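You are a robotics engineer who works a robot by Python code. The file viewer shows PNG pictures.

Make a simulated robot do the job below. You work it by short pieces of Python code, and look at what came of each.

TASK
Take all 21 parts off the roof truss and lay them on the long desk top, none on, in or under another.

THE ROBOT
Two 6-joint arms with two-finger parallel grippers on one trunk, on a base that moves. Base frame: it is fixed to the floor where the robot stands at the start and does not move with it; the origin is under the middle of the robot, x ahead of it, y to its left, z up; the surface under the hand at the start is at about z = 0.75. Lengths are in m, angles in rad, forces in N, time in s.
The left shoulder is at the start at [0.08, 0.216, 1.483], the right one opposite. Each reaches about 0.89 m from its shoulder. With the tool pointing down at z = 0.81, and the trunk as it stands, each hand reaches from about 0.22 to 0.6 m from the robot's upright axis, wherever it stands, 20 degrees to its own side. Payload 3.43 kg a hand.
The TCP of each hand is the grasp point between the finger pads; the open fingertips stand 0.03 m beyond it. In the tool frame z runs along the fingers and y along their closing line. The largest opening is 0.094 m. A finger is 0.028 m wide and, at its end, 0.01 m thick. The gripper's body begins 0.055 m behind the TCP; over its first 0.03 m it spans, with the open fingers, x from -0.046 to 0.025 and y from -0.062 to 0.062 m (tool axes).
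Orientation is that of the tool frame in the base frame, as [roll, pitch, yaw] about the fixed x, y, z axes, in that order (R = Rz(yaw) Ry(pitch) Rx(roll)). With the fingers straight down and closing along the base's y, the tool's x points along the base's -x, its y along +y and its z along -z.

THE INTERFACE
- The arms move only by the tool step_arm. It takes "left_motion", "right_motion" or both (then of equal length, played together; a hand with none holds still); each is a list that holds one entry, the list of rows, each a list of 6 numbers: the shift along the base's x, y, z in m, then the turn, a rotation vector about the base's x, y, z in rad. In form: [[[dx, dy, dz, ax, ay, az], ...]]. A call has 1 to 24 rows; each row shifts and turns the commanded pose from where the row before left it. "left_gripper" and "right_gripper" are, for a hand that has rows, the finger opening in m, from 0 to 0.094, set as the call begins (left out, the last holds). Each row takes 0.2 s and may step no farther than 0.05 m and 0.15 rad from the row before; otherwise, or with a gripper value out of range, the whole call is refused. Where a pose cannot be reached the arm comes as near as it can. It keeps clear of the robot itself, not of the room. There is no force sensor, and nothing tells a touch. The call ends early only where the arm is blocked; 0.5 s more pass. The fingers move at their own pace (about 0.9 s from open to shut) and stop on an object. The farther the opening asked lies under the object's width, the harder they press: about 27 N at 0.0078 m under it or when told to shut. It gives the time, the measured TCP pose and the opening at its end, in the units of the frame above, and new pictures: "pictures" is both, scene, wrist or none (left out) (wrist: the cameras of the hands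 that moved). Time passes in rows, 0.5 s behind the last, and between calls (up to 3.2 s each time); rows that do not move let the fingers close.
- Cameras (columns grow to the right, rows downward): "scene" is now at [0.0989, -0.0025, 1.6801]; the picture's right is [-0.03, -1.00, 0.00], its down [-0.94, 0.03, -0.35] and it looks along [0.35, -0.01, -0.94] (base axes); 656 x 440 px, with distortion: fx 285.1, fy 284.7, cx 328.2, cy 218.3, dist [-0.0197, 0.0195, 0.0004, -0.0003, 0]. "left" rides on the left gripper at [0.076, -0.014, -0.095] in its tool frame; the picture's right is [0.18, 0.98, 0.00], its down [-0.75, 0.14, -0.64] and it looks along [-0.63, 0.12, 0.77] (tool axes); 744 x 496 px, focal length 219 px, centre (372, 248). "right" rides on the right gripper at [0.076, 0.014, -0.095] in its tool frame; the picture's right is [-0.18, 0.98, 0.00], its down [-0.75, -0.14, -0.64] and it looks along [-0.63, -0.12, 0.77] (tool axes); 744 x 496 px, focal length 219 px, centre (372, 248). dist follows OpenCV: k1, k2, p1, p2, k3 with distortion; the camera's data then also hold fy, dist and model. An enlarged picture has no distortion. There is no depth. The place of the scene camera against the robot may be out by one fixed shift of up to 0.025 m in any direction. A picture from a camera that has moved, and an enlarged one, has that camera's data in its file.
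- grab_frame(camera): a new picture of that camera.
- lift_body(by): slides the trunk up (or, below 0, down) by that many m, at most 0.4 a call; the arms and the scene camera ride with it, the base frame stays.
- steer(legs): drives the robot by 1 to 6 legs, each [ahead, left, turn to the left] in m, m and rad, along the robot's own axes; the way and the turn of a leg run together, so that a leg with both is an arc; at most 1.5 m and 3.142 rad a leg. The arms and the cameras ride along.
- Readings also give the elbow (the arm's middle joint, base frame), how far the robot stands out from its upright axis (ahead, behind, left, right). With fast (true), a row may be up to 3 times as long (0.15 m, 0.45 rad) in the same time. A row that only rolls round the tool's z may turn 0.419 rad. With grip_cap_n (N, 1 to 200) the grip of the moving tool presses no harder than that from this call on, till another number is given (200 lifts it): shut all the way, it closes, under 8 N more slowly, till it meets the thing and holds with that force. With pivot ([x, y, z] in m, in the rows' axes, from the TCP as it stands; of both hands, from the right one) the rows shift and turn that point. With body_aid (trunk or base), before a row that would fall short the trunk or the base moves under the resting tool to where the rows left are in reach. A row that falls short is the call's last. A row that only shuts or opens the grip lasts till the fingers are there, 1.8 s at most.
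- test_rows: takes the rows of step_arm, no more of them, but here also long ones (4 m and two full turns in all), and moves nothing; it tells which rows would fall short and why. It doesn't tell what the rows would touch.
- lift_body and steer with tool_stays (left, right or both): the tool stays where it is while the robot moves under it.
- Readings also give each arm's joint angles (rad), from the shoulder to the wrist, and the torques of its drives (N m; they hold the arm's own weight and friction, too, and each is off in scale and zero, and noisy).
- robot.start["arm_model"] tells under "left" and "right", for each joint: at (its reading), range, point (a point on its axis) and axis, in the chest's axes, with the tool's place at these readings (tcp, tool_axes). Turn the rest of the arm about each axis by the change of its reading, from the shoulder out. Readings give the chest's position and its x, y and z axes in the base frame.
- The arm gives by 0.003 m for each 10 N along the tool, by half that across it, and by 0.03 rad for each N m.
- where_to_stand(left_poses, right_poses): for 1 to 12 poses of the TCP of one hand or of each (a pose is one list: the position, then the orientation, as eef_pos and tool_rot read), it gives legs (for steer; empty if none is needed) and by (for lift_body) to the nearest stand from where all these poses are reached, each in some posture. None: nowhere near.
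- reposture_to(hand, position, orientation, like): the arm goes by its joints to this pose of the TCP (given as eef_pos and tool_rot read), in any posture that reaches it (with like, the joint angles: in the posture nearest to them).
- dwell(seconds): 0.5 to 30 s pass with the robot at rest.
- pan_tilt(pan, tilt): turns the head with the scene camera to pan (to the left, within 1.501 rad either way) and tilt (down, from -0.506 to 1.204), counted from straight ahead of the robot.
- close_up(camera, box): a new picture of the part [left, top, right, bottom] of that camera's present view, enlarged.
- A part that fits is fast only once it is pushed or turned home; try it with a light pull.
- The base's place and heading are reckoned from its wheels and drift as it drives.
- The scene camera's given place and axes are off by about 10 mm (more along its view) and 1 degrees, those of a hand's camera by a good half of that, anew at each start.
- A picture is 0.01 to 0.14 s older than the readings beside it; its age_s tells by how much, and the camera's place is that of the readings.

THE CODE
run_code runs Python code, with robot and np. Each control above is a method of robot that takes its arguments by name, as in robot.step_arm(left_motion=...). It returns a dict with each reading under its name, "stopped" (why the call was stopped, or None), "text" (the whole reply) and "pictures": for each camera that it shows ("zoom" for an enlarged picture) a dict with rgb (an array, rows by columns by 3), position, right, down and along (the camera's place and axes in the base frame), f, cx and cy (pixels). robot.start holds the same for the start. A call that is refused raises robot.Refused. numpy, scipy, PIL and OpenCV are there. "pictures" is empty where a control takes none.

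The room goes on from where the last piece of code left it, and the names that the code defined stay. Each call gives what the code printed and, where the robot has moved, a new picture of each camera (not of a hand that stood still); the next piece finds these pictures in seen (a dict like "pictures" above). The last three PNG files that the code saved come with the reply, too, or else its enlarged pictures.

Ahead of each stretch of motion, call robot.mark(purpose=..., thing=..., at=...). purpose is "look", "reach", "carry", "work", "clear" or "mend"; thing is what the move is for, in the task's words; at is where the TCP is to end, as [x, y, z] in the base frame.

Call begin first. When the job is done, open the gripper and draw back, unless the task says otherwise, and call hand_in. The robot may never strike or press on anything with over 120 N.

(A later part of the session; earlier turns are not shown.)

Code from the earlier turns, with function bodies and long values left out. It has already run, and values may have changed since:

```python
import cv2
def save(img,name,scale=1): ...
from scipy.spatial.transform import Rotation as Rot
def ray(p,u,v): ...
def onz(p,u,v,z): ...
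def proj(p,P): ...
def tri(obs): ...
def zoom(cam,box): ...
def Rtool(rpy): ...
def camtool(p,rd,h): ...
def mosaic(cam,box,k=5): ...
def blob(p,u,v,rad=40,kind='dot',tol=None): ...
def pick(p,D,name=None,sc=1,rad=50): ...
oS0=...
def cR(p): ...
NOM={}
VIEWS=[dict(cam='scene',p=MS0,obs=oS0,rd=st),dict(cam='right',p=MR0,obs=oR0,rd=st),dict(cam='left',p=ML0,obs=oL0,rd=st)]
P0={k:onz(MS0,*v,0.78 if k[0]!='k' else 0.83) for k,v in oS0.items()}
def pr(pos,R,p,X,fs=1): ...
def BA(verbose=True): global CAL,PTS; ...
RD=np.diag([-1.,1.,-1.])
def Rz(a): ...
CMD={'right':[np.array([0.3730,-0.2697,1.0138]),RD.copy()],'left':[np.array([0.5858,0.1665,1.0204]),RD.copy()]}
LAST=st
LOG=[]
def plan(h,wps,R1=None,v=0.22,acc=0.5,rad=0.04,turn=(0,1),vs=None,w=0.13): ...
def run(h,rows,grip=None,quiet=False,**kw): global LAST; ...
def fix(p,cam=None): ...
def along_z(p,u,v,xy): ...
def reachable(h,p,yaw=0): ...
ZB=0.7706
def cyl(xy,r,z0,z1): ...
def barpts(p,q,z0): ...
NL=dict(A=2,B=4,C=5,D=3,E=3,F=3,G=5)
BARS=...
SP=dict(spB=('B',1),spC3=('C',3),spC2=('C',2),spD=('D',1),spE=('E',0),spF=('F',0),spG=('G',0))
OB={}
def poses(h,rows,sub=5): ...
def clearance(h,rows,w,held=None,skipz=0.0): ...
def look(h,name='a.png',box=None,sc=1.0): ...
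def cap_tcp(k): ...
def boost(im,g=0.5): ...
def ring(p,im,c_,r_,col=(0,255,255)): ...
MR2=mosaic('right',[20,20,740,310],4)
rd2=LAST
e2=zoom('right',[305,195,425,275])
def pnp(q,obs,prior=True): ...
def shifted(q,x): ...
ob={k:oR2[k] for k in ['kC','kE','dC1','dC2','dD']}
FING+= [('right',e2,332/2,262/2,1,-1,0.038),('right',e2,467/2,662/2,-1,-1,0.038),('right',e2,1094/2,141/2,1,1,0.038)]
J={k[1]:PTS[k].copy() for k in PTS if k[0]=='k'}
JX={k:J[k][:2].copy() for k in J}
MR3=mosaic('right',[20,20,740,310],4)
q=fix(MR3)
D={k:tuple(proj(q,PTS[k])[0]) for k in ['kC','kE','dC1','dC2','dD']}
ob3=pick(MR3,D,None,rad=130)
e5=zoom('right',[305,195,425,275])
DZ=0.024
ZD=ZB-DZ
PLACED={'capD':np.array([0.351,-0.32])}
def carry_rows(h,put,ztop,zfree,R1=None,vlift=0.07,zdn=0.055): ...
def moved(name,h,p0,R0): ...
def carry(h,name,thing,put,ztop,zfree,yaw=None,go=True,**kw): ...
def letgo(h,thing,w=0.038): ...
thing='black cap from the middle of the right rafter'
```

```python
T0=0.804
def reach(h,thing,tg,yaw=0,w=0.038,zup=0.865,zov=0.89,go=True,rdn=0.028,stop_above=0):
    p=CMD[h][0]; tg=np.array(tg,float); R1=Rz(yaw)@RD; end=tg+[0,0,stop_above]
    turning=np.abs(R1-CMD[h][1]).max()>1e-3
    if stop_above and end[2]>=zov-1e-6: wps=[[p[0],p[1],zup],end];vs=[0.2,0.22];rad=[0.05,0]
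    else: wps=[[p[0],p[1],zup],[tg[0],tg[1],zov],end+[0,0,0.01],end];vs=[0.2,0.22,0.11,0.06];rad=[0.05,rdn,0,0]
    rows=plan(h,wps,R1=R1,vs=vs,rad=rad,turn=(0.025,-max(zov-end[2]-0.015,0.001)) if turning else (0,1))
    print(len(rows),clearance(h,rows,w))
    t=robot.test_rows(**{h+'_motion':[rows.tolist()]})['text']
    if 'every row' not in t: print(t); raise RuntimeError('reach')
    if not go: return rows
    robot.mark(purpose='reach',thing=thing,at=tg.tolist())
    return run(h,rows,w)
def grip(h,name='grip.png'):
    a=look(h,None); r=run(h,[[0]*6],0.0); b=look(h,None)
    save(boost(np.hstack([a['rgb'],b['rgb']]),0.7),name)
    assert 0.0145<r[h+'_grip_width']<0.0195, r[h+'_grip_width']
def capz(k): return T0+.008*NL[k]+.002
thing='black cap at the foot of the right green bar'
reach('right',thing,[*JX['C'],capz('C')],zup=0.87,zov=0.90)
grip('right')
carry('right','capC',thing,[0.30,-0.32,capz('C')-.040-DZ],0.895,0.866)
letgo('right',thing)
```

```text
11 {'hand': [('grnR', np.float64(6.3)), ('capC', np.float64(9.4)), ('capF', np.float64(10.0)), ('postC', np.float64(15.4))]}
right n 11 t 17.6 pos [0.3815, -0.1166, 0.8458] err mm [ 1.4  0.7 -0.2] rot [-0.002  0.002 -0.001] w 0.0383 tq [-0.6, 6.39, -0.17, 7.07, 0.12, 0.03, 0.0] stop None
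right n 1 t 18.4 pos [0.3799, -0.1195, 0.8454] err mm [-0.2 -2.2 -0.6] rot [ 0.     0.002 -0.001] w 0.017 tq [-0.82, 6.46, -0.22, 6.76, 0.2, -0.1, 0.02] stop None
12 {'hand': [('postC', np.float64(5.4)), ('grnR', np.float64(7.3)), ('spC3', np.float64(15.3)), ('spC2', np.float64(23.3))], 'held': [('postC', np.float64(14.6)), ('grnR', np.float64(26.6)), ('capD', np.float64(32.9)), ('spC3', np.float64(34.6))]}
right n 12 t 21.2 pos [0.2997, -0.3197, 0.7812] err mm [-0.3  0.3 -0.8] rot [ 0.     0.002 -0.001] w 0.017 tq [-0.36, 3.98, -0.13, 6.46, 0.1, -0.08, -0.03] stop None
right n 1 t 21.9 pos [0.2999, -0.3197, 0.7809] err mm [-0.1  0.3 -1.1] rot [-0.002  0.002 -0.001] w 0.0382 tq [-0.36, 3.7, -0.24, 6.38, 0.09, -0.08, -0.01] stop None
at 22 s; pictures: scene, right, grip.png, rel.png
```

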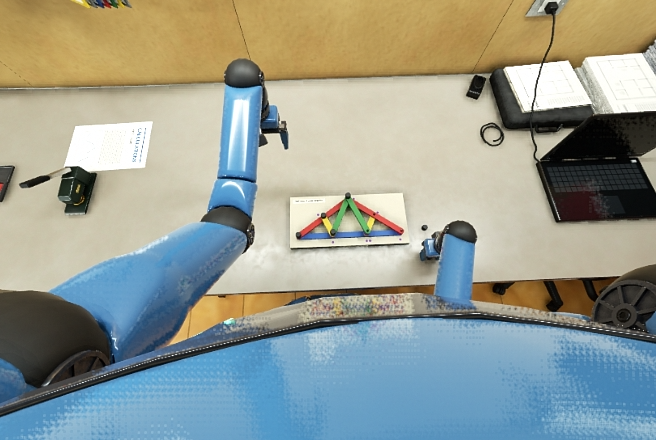

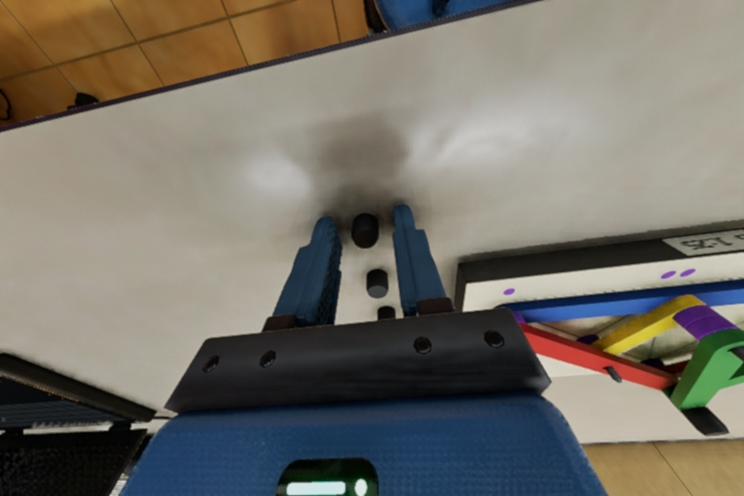

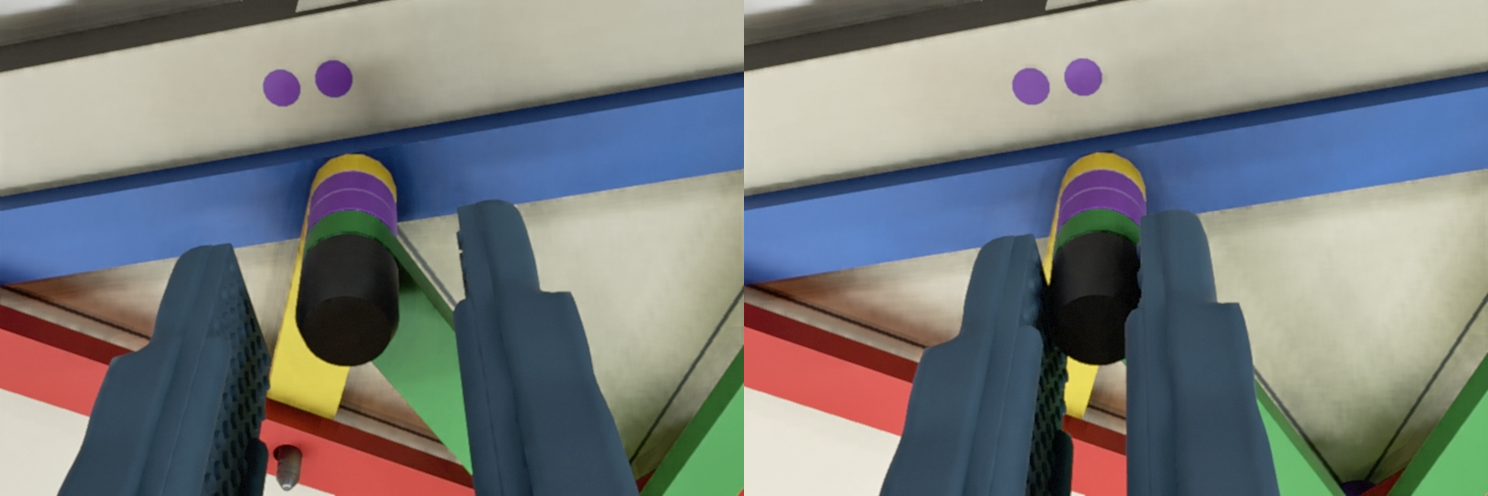

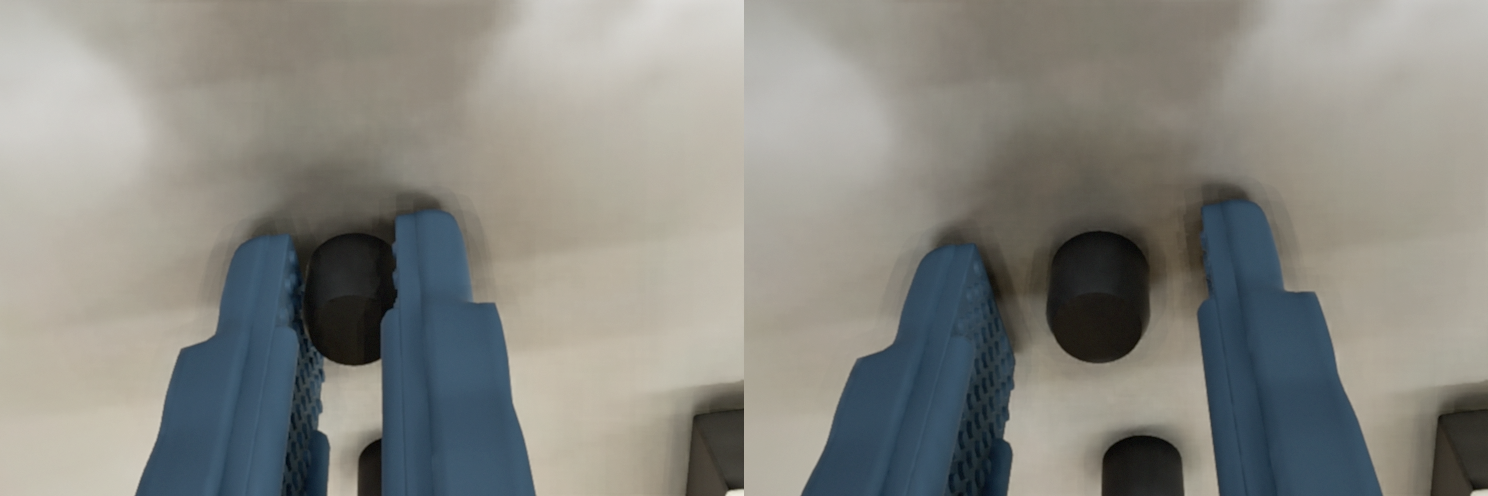

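```python
thing='black cap at the apex'
BIAS={'right':np.array([-0.0003,-0.0006]),'left':np.zeros(2)}
reach('right',thing,[*(JX['G']+BIAS['right']),capz('G')],zup=0.875,zov=0.90)
grip('right')
carry('right','capG',thing,[0.45,-0.32,capz('G')-.040-DZ],0.895,0.866)
letgo('right',thing)
```

```text
14 {'hand': [('grnR', np.float64(5.9)), ('capC', np.float64(9.4)), ('capG', np.float64(9.8)), ('grnL', np.float64(13.6))]}
right n 14 t 25.1 pos [0.5006, -0.0623, 0.8461] err mm [0.4 0.9 0.1] rot [-0.003  0.004 -0.001] w 0.0382 tq [-0.61, 13.12, -0.2, 6.8, 0.09, -0.08, 0.01] stop None
right n 1 t 25.9 pos [0.5013, -0.0643, 0.8456] err mm [ 1.1 -1.1 -0.4] rot [-0.003  0.002 -0.001] w 0.0171 tq [-0.79, 12.9, -0.26, 6.42, 0.2, -0.11, -0.01] stop None
13 {'hand': [('postG', np.float64(5.8)), ('grnR', np.float64(7.3)), ('grnL', np.float64(15.3)), ('redR', np.float64(23.3))], 'held': [('postG', np.float64(14.8)), ('grnR', np.float64(26.8)), ('capF', np.float64(32.4)), ('grnL', np.float64(34.8))]}
right n 13 t 28.9 pos [0.4501, -0.3214, 0.7831] err mm [ 0.1 -1.4  1.1] rot [-0.003  0.002 -0.001] w 0.0171 tq [-0.53, 10.44, -0.21, 6.39, 0.11, -0.15, -0.01] stop None
right n 1 t 29.7 pos [0.4503, -0.3214, 0.7828] err mm [ 0.3 -1.4  0.8] rot [-0.003  0.002 -0.001] w 0.0381 tq [-0.35, 10.78, -0.27, 6.21, 0.09, -0.07, -0.02] stop None
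at 30 s; pictures: scene, right, grip.png, rel.png
```

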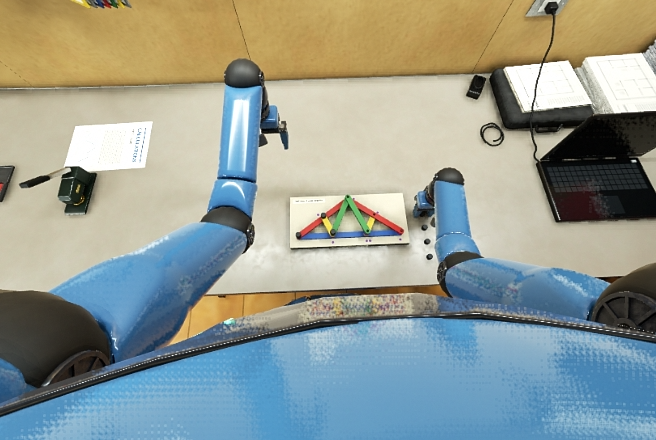

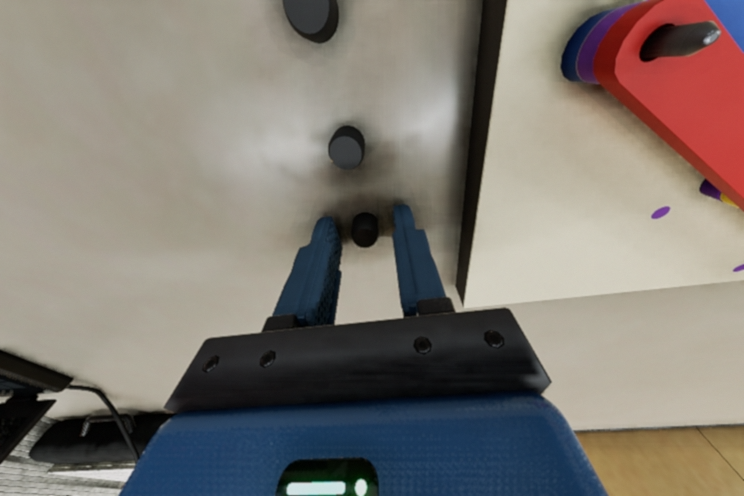

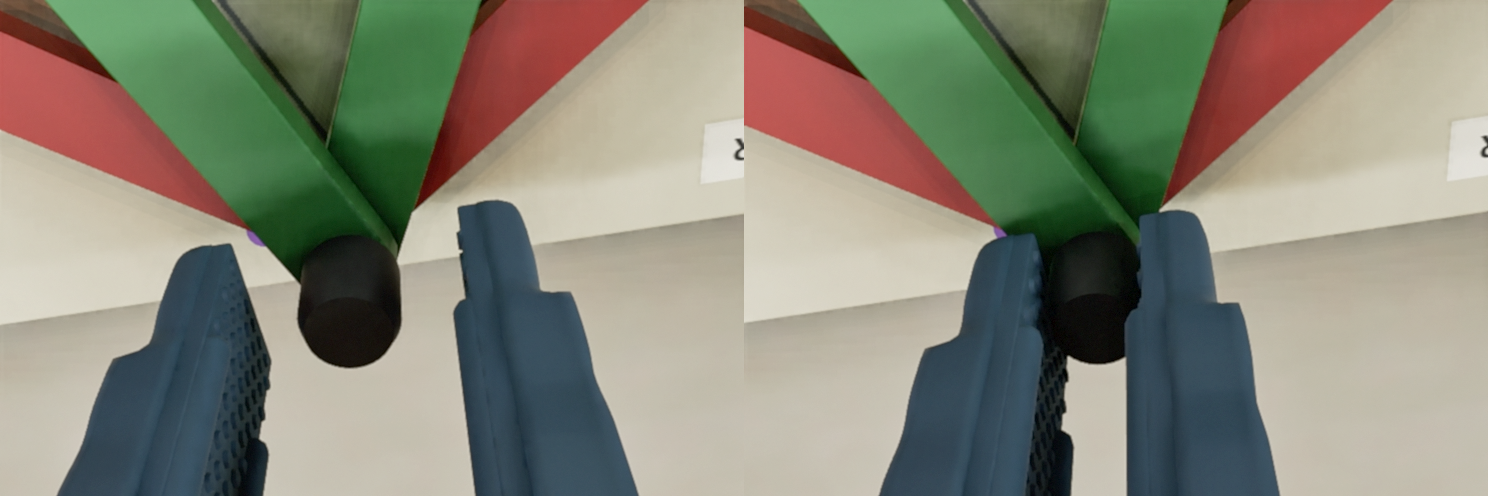

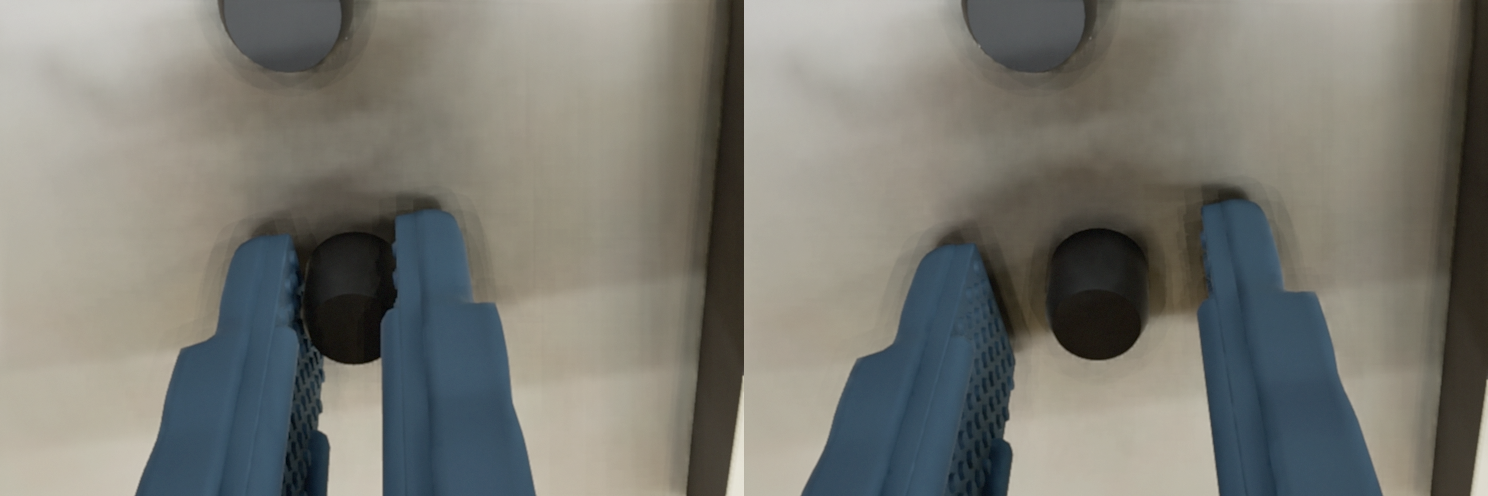

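```python
BIAS['right']=np.array([-0.0003,-0.0009])
def bar(k,h):
    p,q,l=BARS[k]; c_=(JX[p]+JX[q])/2+BIAS[h]; d=JX[q]-JX[p]
    return np.array([*c_,T0+.008*l+.0012]),np.arctan2(d[1],d[0]),l
thing='right green bar'
tg,yaw,l=bar('grnR','right'); print(tg,yaw)
reach('right',thing,tg,yaw,zup=0.865,zov=0.89)
z=look('right','a.png',box=[255,100,485,300],sc=1.4)
```

```text
[ 0.44001986 -0.09083109  0.8372    ] 0.425953995447082
12 {'hand': [('capG', np.float64(9.8)), ('grnR', np.float64(10.0)), ('redR', np.float64(12.6)), ('grnL', np.float64(12.7))]}
right n 12 t 32.6 pos [0.4401, -0.0896, 0.8381] err mm [0.1 1.2 0.9] rot [ 0.    -0.002 -0.001] w 0.0381 tq [-0.12, 10.35, -0.13, 6.27, 0.12, 0.0, -0.04] stop None
at 33 s; pictures: scene, right, a.png
```

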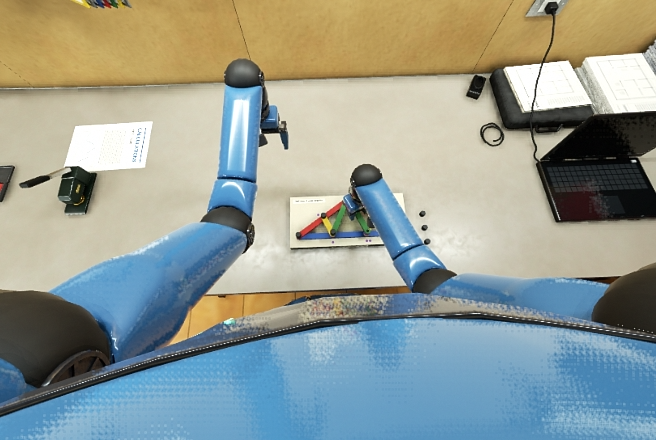

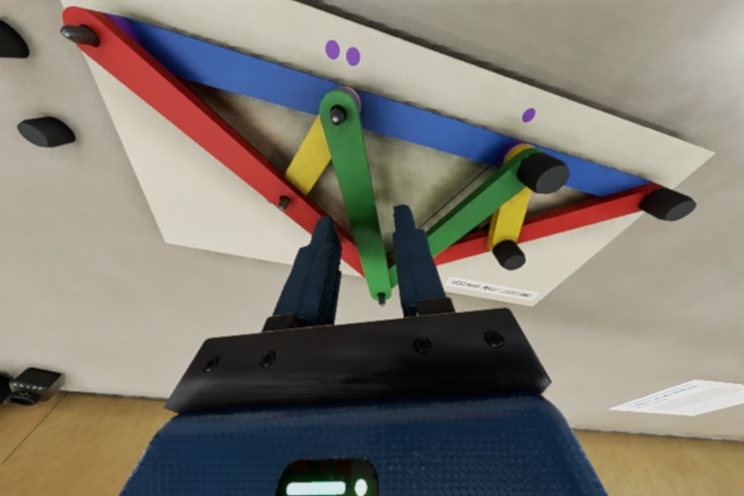

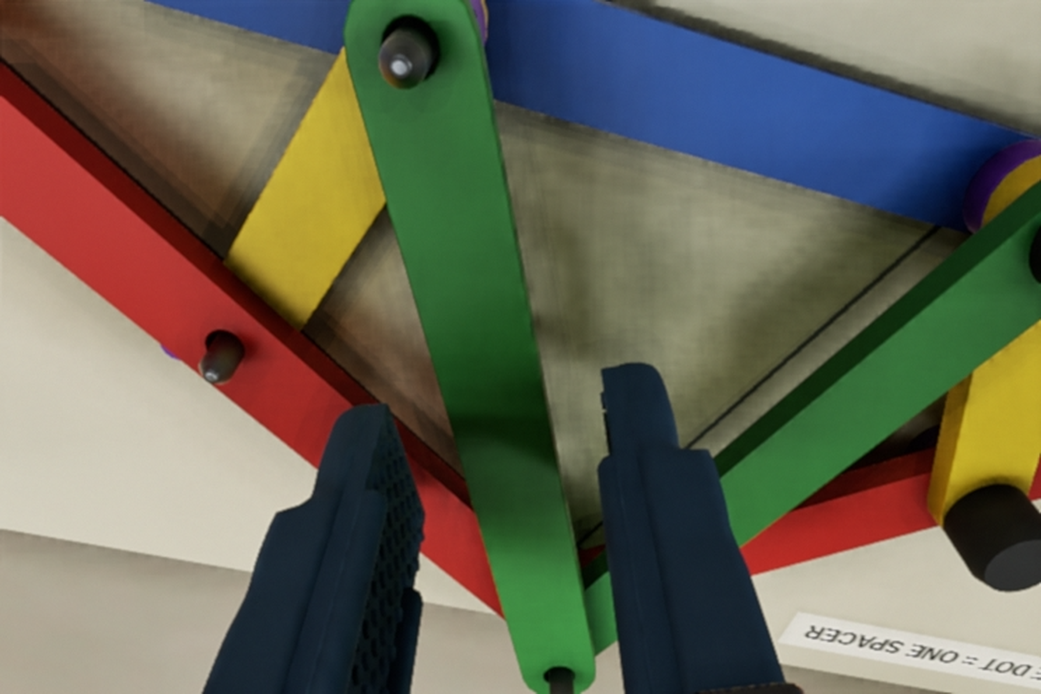

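```python
def toolcam(z,h):
    q=dict(z);cc=CAL[h];q['position']=NOM[h][0]+NOM[h][1]@cc[:3];R=NOM[h][1]@Rot.from_rotvec(cc[3:6]).as_matrix()
    q['right'],q['down'],q['along']=R.T;q['f']=z['f']*(1+cc[6]);return q
def topview(h,ztool,name='top.png',box=None,xr=(-.10,.10),yr=(-.04,.04),s=6000):
    M=mosaic(h,box or [270,40,480,330],3); q=toolcam(M,h)
    xs=np.arange(xr[0],xr[1],1/s);ys=np.arange(yr[0],yr[1],1/s)
    X,Y=np.meshgrid(xs,ys); uv=proj(q,np.stack([X.ravel(),Y.ravel(),np.full(X.size,ztool)],1)).astype(np.float32)
    im=cv2.remap(M['rgb'],uv[:,0].reshape(X.shape),uv[:,1].reshape(X.shape),cv2.INTER_LINEAR); im=boost(im,0.7).copy()
    for y in (-.009,.009): cv2.line(im,(0,int((y-yr[0])*s)),(im.shape[1],int((y-yr[0])*s)),(0,255,255),1)
    cv2.circle(im,(int(-xr[0]*s),int(-yr[0]*s)),int(.009*s),(255,255,0),1)
    save(im,name); return im
im=topview('right',CMD['right'][0][2]-(0.7711+.040))
```

```text
at 33 s; pictures: top.png
```

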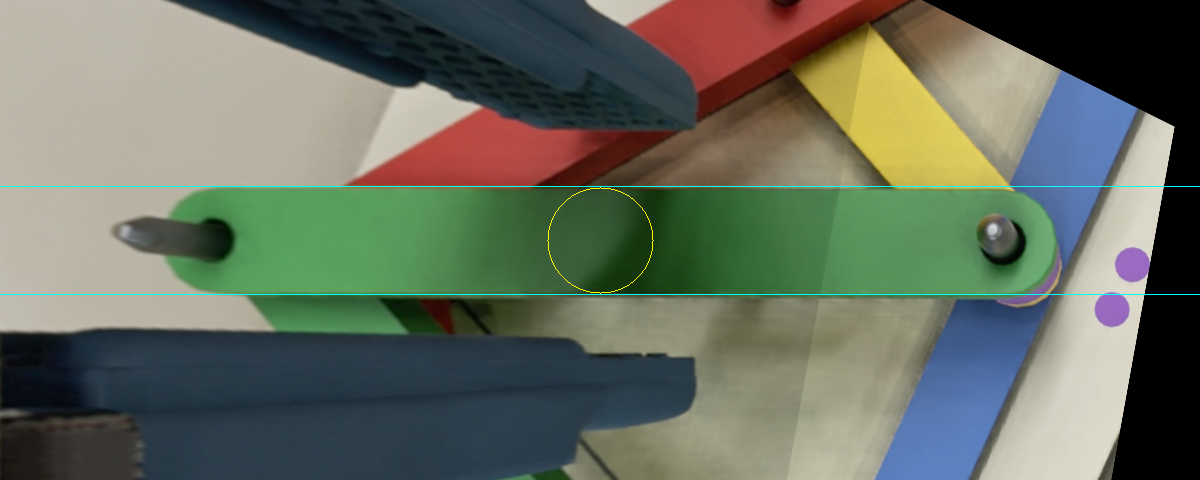

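```python
grip('right')
put=np.array([0.335,-0.45,tg[2]-.008*l-DZ])
robot.mark(purpose='carry',thing=thing,at=put.tolist())
p0,R0=CMD['right'][0].copy(),CMD['right'][1].copy()
run('right',plan('right',[tg+[0,0,0.03]],v=0.06)); moved('grnR','right',p0,R0)
im=topview('right',tg[2]-(0.7711+.040))
```

```text
right n 1 t 33.5 pos [0.4402, -0.0896, 0.8376] err mm [0.2 1.2 0.4] rot [ 0.    -0.002 -0.001] w 0.0169 tq [-0.34, 10.4, -0.22, 6.53, 0.1, -0.08, -0.02] stop None
right n 3 t 34.6 pos [0.439, -0.0907, 0.8667] err mm [-1.   0.1 -0.5] rot [ 0.    -0.002 -0.001] w 0.0169 tq [-0.21, 10.39, -0.26, 6.66, 0.11, -0.09, -0.04] stop None
at 35 s; pictures: scene, right, grip.png, top.png
```

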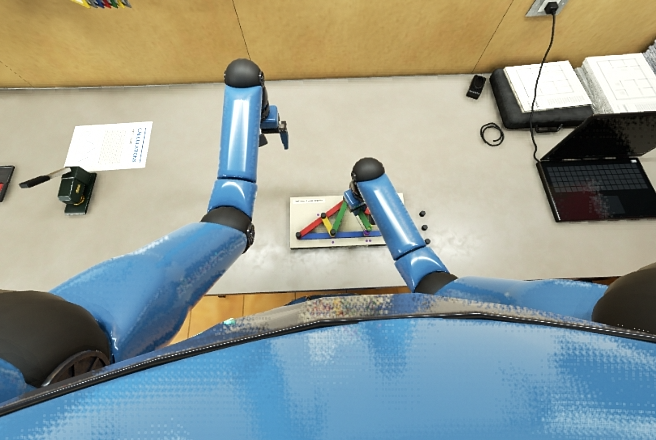

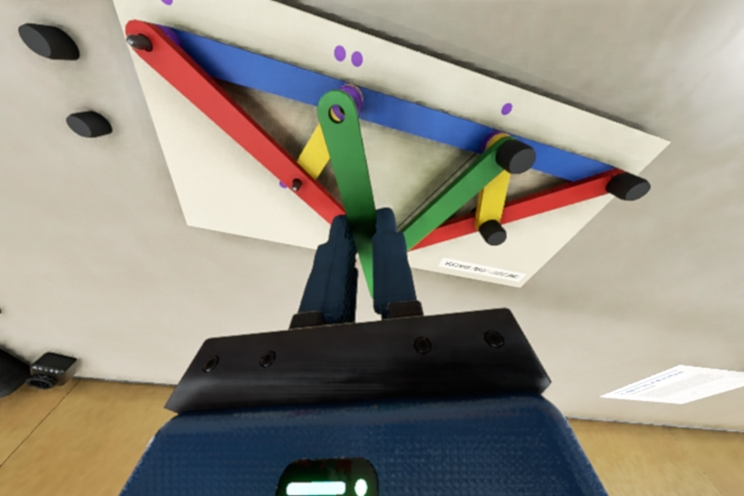

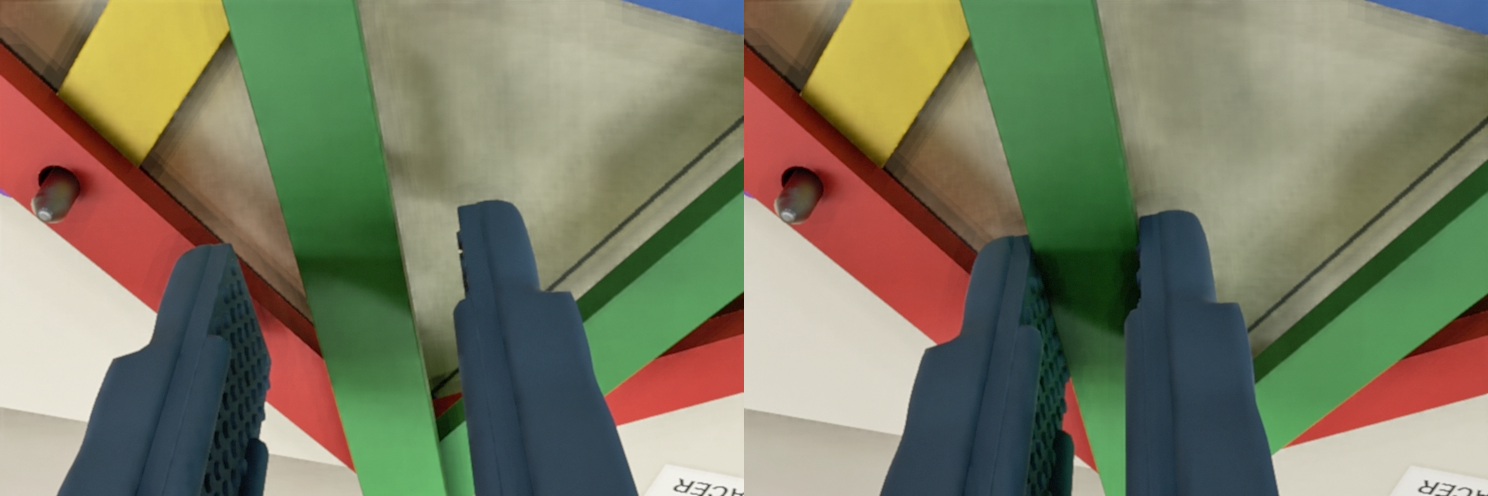

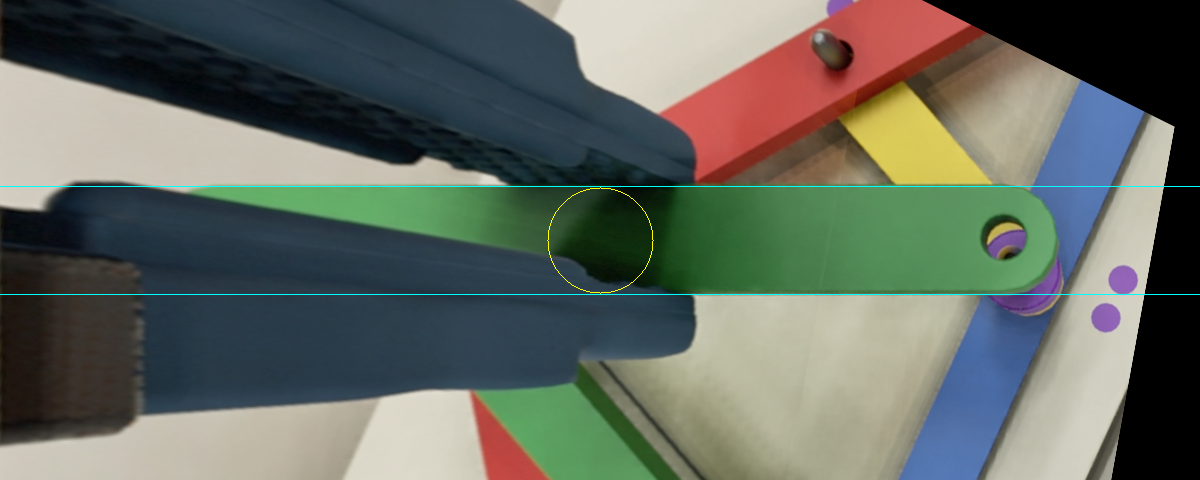

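```python
carry('right','grnR',thing,put,0.885,0.869,yaw=0,vlift=0.12,zdn=0.065)
letgo('right',thing)
```

```text
14 {'hand': [('postD', np.float64(31.4)), ('postC', np.float64(36.3)), ('grnL', np.float64(41.3)), ('postF', np.float64(41.7))], 'held': [('postC', np.float64(14.4)), ('postG', np.float64(14.4)), ('postD', np.float64(28.0)), ('grnL', np.float64(34.4))]}
right n 14 t 37.8 pos [0.3346, -0.4503, 0.7815] err mm [-0.4 -0.3  0.3] rot [-0.006  0.004  0.001] w 0.0169 tq [-0.74, 9.51, -0.23, 6.08, 0.01, 0.04, 0.02] stop None
right n 1 t 38.5 pos [0.3357, -0.4506, 0.7809] err mm [ 0.7 -0.6 -0.3] rot [-0.002 -0.     0.002] w 0.0382 tq [-0.51, 8.74, -0.28, 6.2, 0.07, -0.12, -0.02] stop None
at 39 s; pictures: scene, right, rel.png
```

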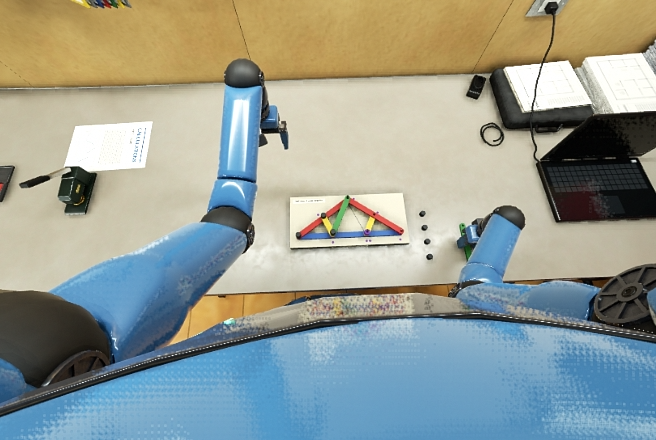

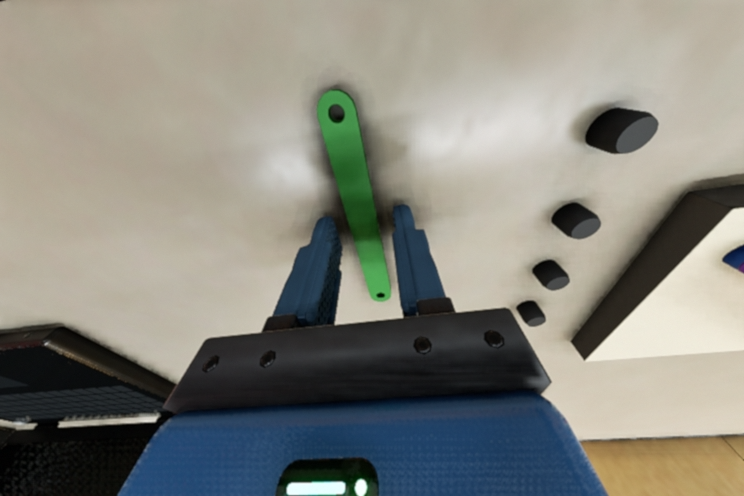

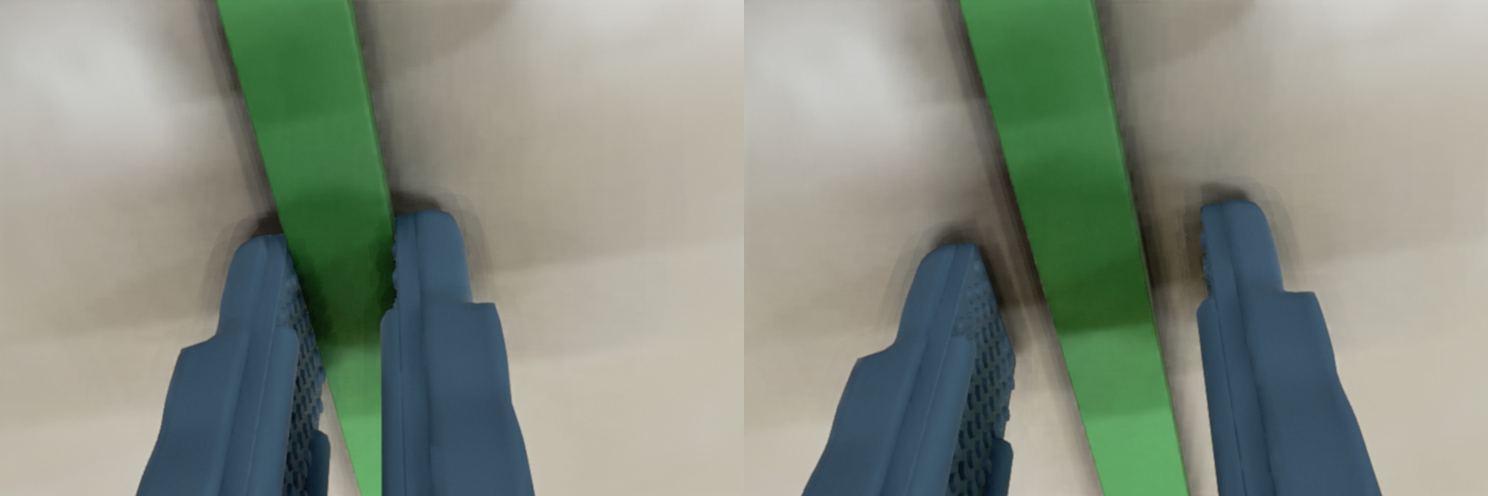

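```python
def spacer(k,h,dz=0.0015):
    p,l=SP[k]; return np.array([*(JX[p]+BIAS[h]),T0+.008*l+dz]),l
def postfree(k,l,z): return z+.008*(NL[k]-l)+.012+.005
thing='upper purple spacer at the foot of the right green bar'
tg,l=spacer('spC3','right',0.002)
reach('right',thing,tg,0,zup=0.865,zov=0.888)
grip('right')
im=topview('right',tg[2]-(0.7711+.032),xr=(-.05,.05))
```

```text
14 {'hand': [('spC3', np.float64(9.7)), ('grnR', np.float64(10.0)), ('spC2', np.float64(11.1)), ('yelR', np.float64(13.7))]}
right n 14 t 41.6 pos [0.3799, -0.119, 0.8295] err mm [ 0.1 -0.8 -0.5] rot [-0.002  0.002  0.002] w 0.0382 tq [0.06, 6.2, -0.2, 6.74, 0.18, -0.03, -0.07] stop None
right n 1 t 42.6 pos [0.3798, -0.1188, 0.8293] err mm [-0.  -0.6 -0.7] rot [0.001 0.002 0.002] w 0.017 tq [0.09, 7.06, -0.24, 6.79, -0.02, -0.07, -0.04] stop None
at 43 s; pictures: scene, right, grip.png, top.png
```

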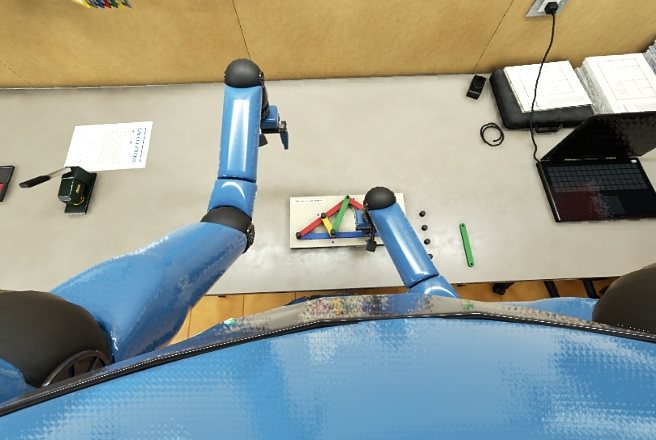

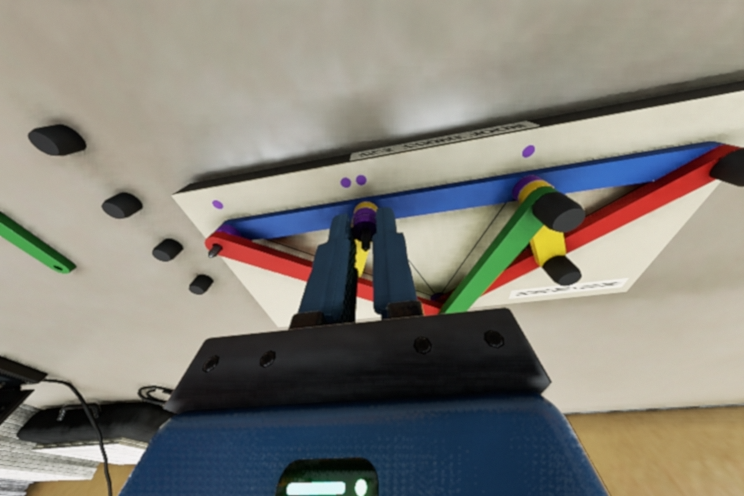

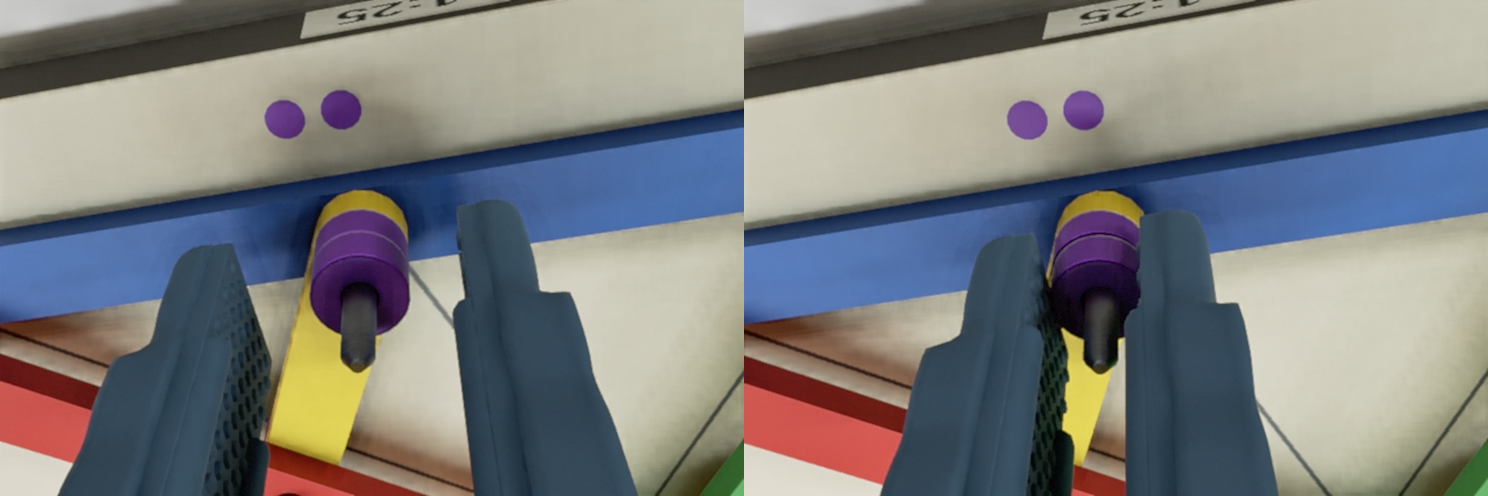

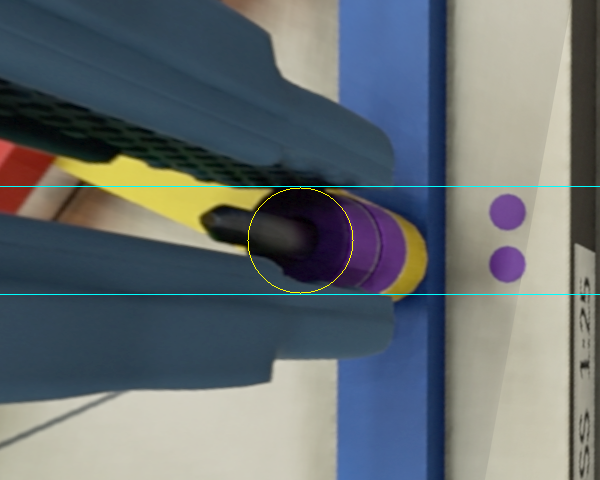

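```python
zf=postfree('C',l,tg[2])
carry('right','spC3',thing,[0.28,-0.385,tg[2]-.008*l-DZ],zf+0.025,zf)
letgo('right',thing)
```

```text
14 {'hand': [('postC', np.float64(5.7)), ('spC2', np.float64(7.4)), ('yelR', np.float64(15.4)), ('blue', np.float64(23.4))], 'held': [('postC', np.float64(12.7)), ('postD', np.float64(37.7)), ('spC2', np.float64(40.7)), ('redR', np.float64(43.4))]}
right n 14 t 45.8 pos [0.2819, -0.3847, 0.7831] err mm [1.9 0.3 1.1] rot [-0.002  0.002  0.002] w 0.017 tq [-0.73, 4.96, -0.19, 6.0, 0.09, 0.04, 0.01] stop None
right n 1 t 46.6 pos [0.2821, -0.3847, 0.7828] err mm [2.1 0.3 0.8] rot [-0.002  0.002  0.003] w 0.038 tq [-0.29, 5.02, -0.23, 6.27, 0.09, -0.07, -0.03] stop None
at 47 s; pictures: scene, right, rel.png
```

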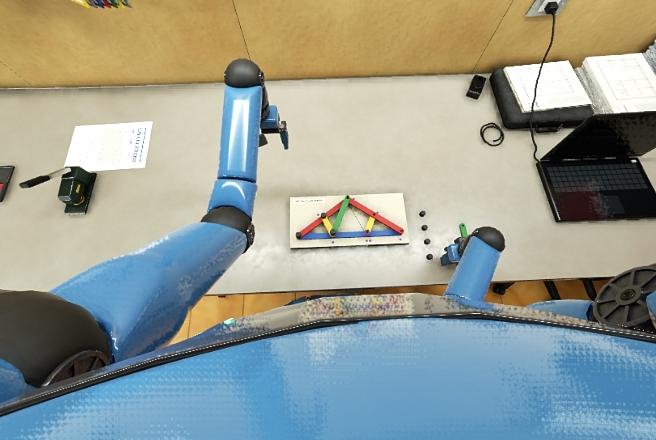

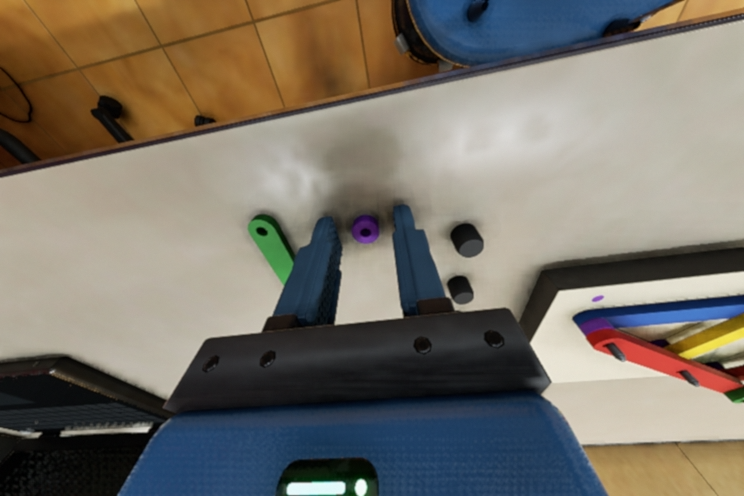

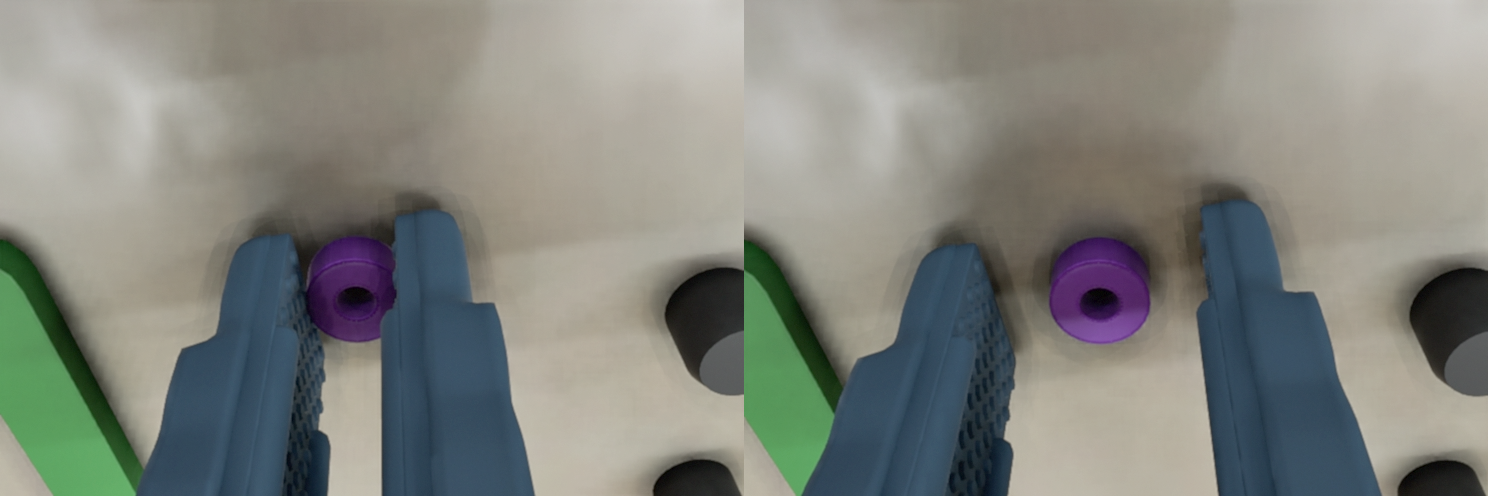

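```python
def boardcheck(keys=('dB','dC1','dC2','dD','dE'),name=None):
    M=mosaic('scene',[280,182,420,258],6); 
    D={k:tuple(oS0[k]) for k in keys}
    o=pick(M,D,name,rad=25); print({k:np.round((np.array(o[k])-D[k])*0.55,1).tolist() for k in o},'mm'); return M
M=boardcheck()
thing='lower purple spacer at the foot of the right green bar'
tg,l=spacer('spC2','right',0.0018)
reach('right',thing,tg,0,zup=0.865,zov=0.885)
grip('right')
zf=postfree('C',l,tg[2])
carry('right','spC2',thing,[0.326,-0.385,tg[2]-.008*l-DZ],zf+0.025,zf)
letgo('right',thing)
```

```text
{'dB': [-0.2, 0.2], 'dC1': [-0.1, 0.4], 'dC2': [-0.1, 0.5], 'dD': [0.0, 0.6], 'dE': [0.0, 0.1]} mm
13 {'hand': [('yelR', np.float64(5.9)), ('spC3', np.float64(9.7)), ('spC2', np.float64(9.7)), ('blue', np.float64(13.2))]}
right n 13 t 49.7 pos [0.3809, -0.1181, 0.8229] err mm [1.1 0.1 1.1] rot [-0.002  0.002  0.002] w 0.038 tq [-0.27, 6.35, -0.22, 6.82, 0.11, -0.17, -0.05] stop None
right n 1 t 50.4 pos [0.3811, -0.118, 0.8227] err mm [1.3 0.2 0.9] rot [-0.002  0.002  0.002] w 0.017 tq [-0.34, 6.91, -0.18, 6.57, 0.07, -0.1, -0.03] stop None
14 {'hand': [('postC', np.float64(5.7)), ('yelR', np.float64(7.2)), ('blue', np.float64(15.2)), ('board', np.float64(23.2))], 'held': [('postC', np.float64(5.2)), ('postD', np.float64(26.7)), ('spC3', np.float64(28.0)), ('redR', np.float64(36.1))]}
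right n 14 t 53.7 pos [0.3273, -0.3848, 0.7815] err mm [ 1.3  0.2 -0.3] rot [-0.002  0.002  0.002] w 0.017 tq [0.13, 5.98, -0.23, 6.49, 0.1, -0.06, -0.07] stop None
right n 1 t 54.4 pos [0.3275, -0.3849, 0.7811] err mm [ 1.5  0.1 -0.7] rot [-0.002  0.002  0.003] w 0.0379 tq [-0.23, 6.78, -0.23, 6.24, 0.07, -0.07, -0.04] stop None
at 54 s; pictures: scene, right, grip.png, rel.png
```

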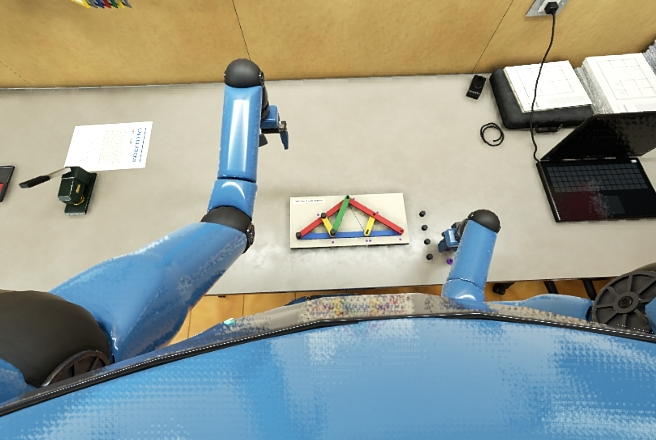

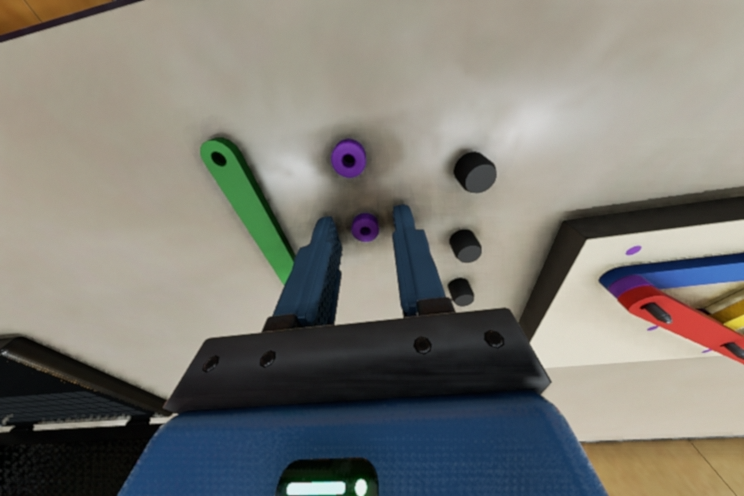

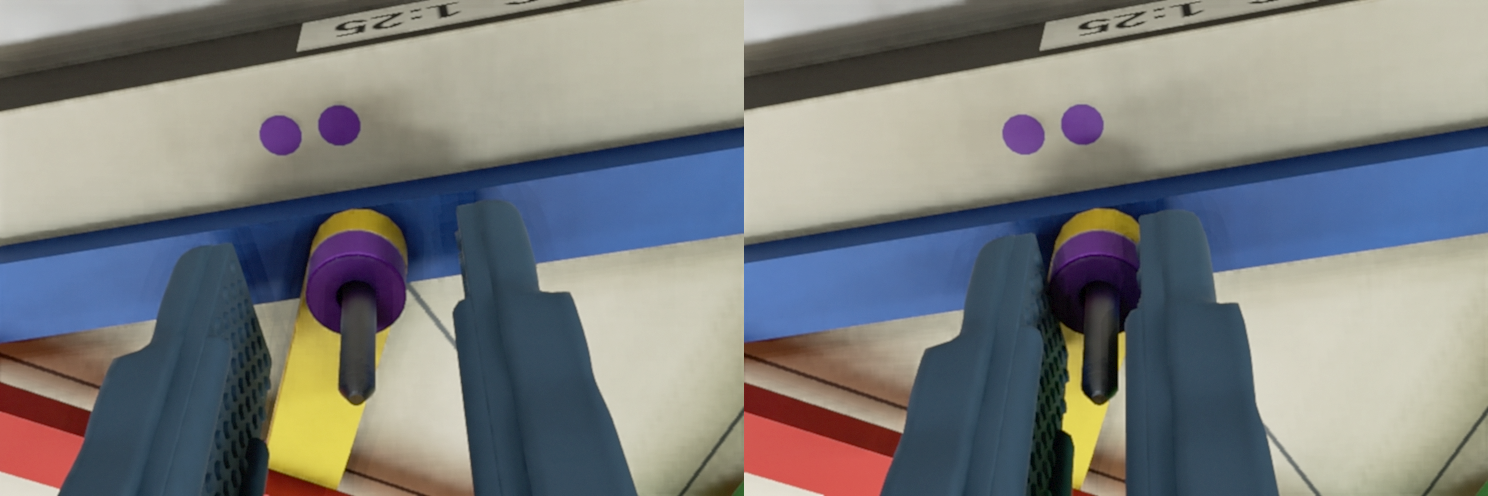

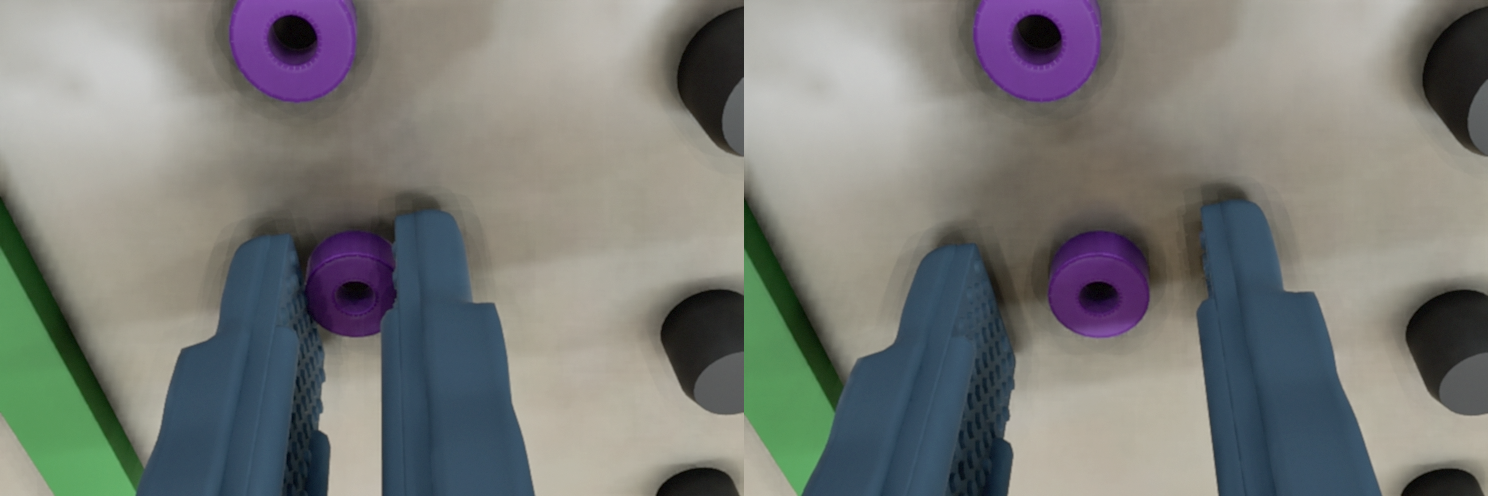

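```python
def up(h,thing,z=0.865):
    p=CMD[h][0]; e=np.array([p[0],p[1],z])
    robot.mark(purpose='clear',thing=thing,at=e.tolist()); return run(h,plan(h,[e],v=0.2))
up('right',thing)
thing='black cap at the left end of the truss'
tg=np.array([*JX['A'],capz('A')])
rows=plan('left',[[tg[0],tg[1],0.87]]); print(len(rows),clearance('left',rows,0.094))
print(robot.test_rows(left_motion=[rows.tolist()])['text'])
robot.mark(purpose='reach',thing=thing,at=tg.tolist())
r=run('left',rows,0.038)
ML1=mosaic('left',[0,40,450,320],4); rdl1=LAST
q=fix(ML1)
D={k:tuple(proj(q,PTS[k])[0]) for k in ['kB','kE','dB','dC1','dC2','dE','c4','c1','l1','l4']}
print({k:np.round(v,1) for k,v in D.items()})
D={k:v for k,v in D.items() if 10<v[0]<1790 and 10<v[1]<1110}
oL1=pick(ML1,D,'a.png',rad=130)
print({k:np.round(np.array(oL1[k])-D[k],1) for k in oL1})
f8=zoom('left',[310,160,430,240]); save(boost(f8['rgb']),'b.png',2)
```

```text
right n 4 t 55.6 pos [0.3259, -0.3852, 0.8652] err mm [-0.1 -0.2  0.2] rot [-0.002  0.002  0.003] w 0.0379 tq [-0.06, 6.13, -0.25, 6.54, 0.08, -0.09, -0.05] stop None
8 {'hand': [('capB', np.float64(49.0)), ('capE', np.float64(51.2)), ('capA', np.float64(51.4)), ('redL', np.float64(53.9))]}
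every row is in reach
left n 8 t 57.6 pos [0.3801, 0.1036, 0.8706] err mm [-0.7  0.6  0.6] rot [ 0.002 -0.003  0.002] w 0.0384 tq [0.21, 6.45, -0.16, 8.07, 0.05, -0.06, -0.07] stop None
{'kB': array([849.2, 513. ]), 'kE': array([1075.3,  788.9]), 'dB': array([959.8, 310. ]), 'dC1': array([294.6, 169.8]), 'dC2': array([220.7, 154.3]), 'dE': array([1202.9,  753.5]), 'c4': array([1662.6,  391.3]), 'c1': array([1491.6,  960.1]), 'l1': array([1467. ,  937.3]), 'l4': array([1476.1,  908.1])}
{'kB': array([-8.5, -4.5]), 'kE': array([-6.6, -2.3]), 'dB': array([-8.5, -4.8]), 'dC1': array([-6.3, -5.5]), 'dC2': array([-5.7, -5.5]), 'dE': array([-5.1, -1.5]), 'c4': array([0., 0.]), 'c1': array([0., 0.]), 'l1': array([0., 0.]), 'l4': array([0., 0.])}
at 58 s; pictures: scene, right, left, a.png, b.png
```

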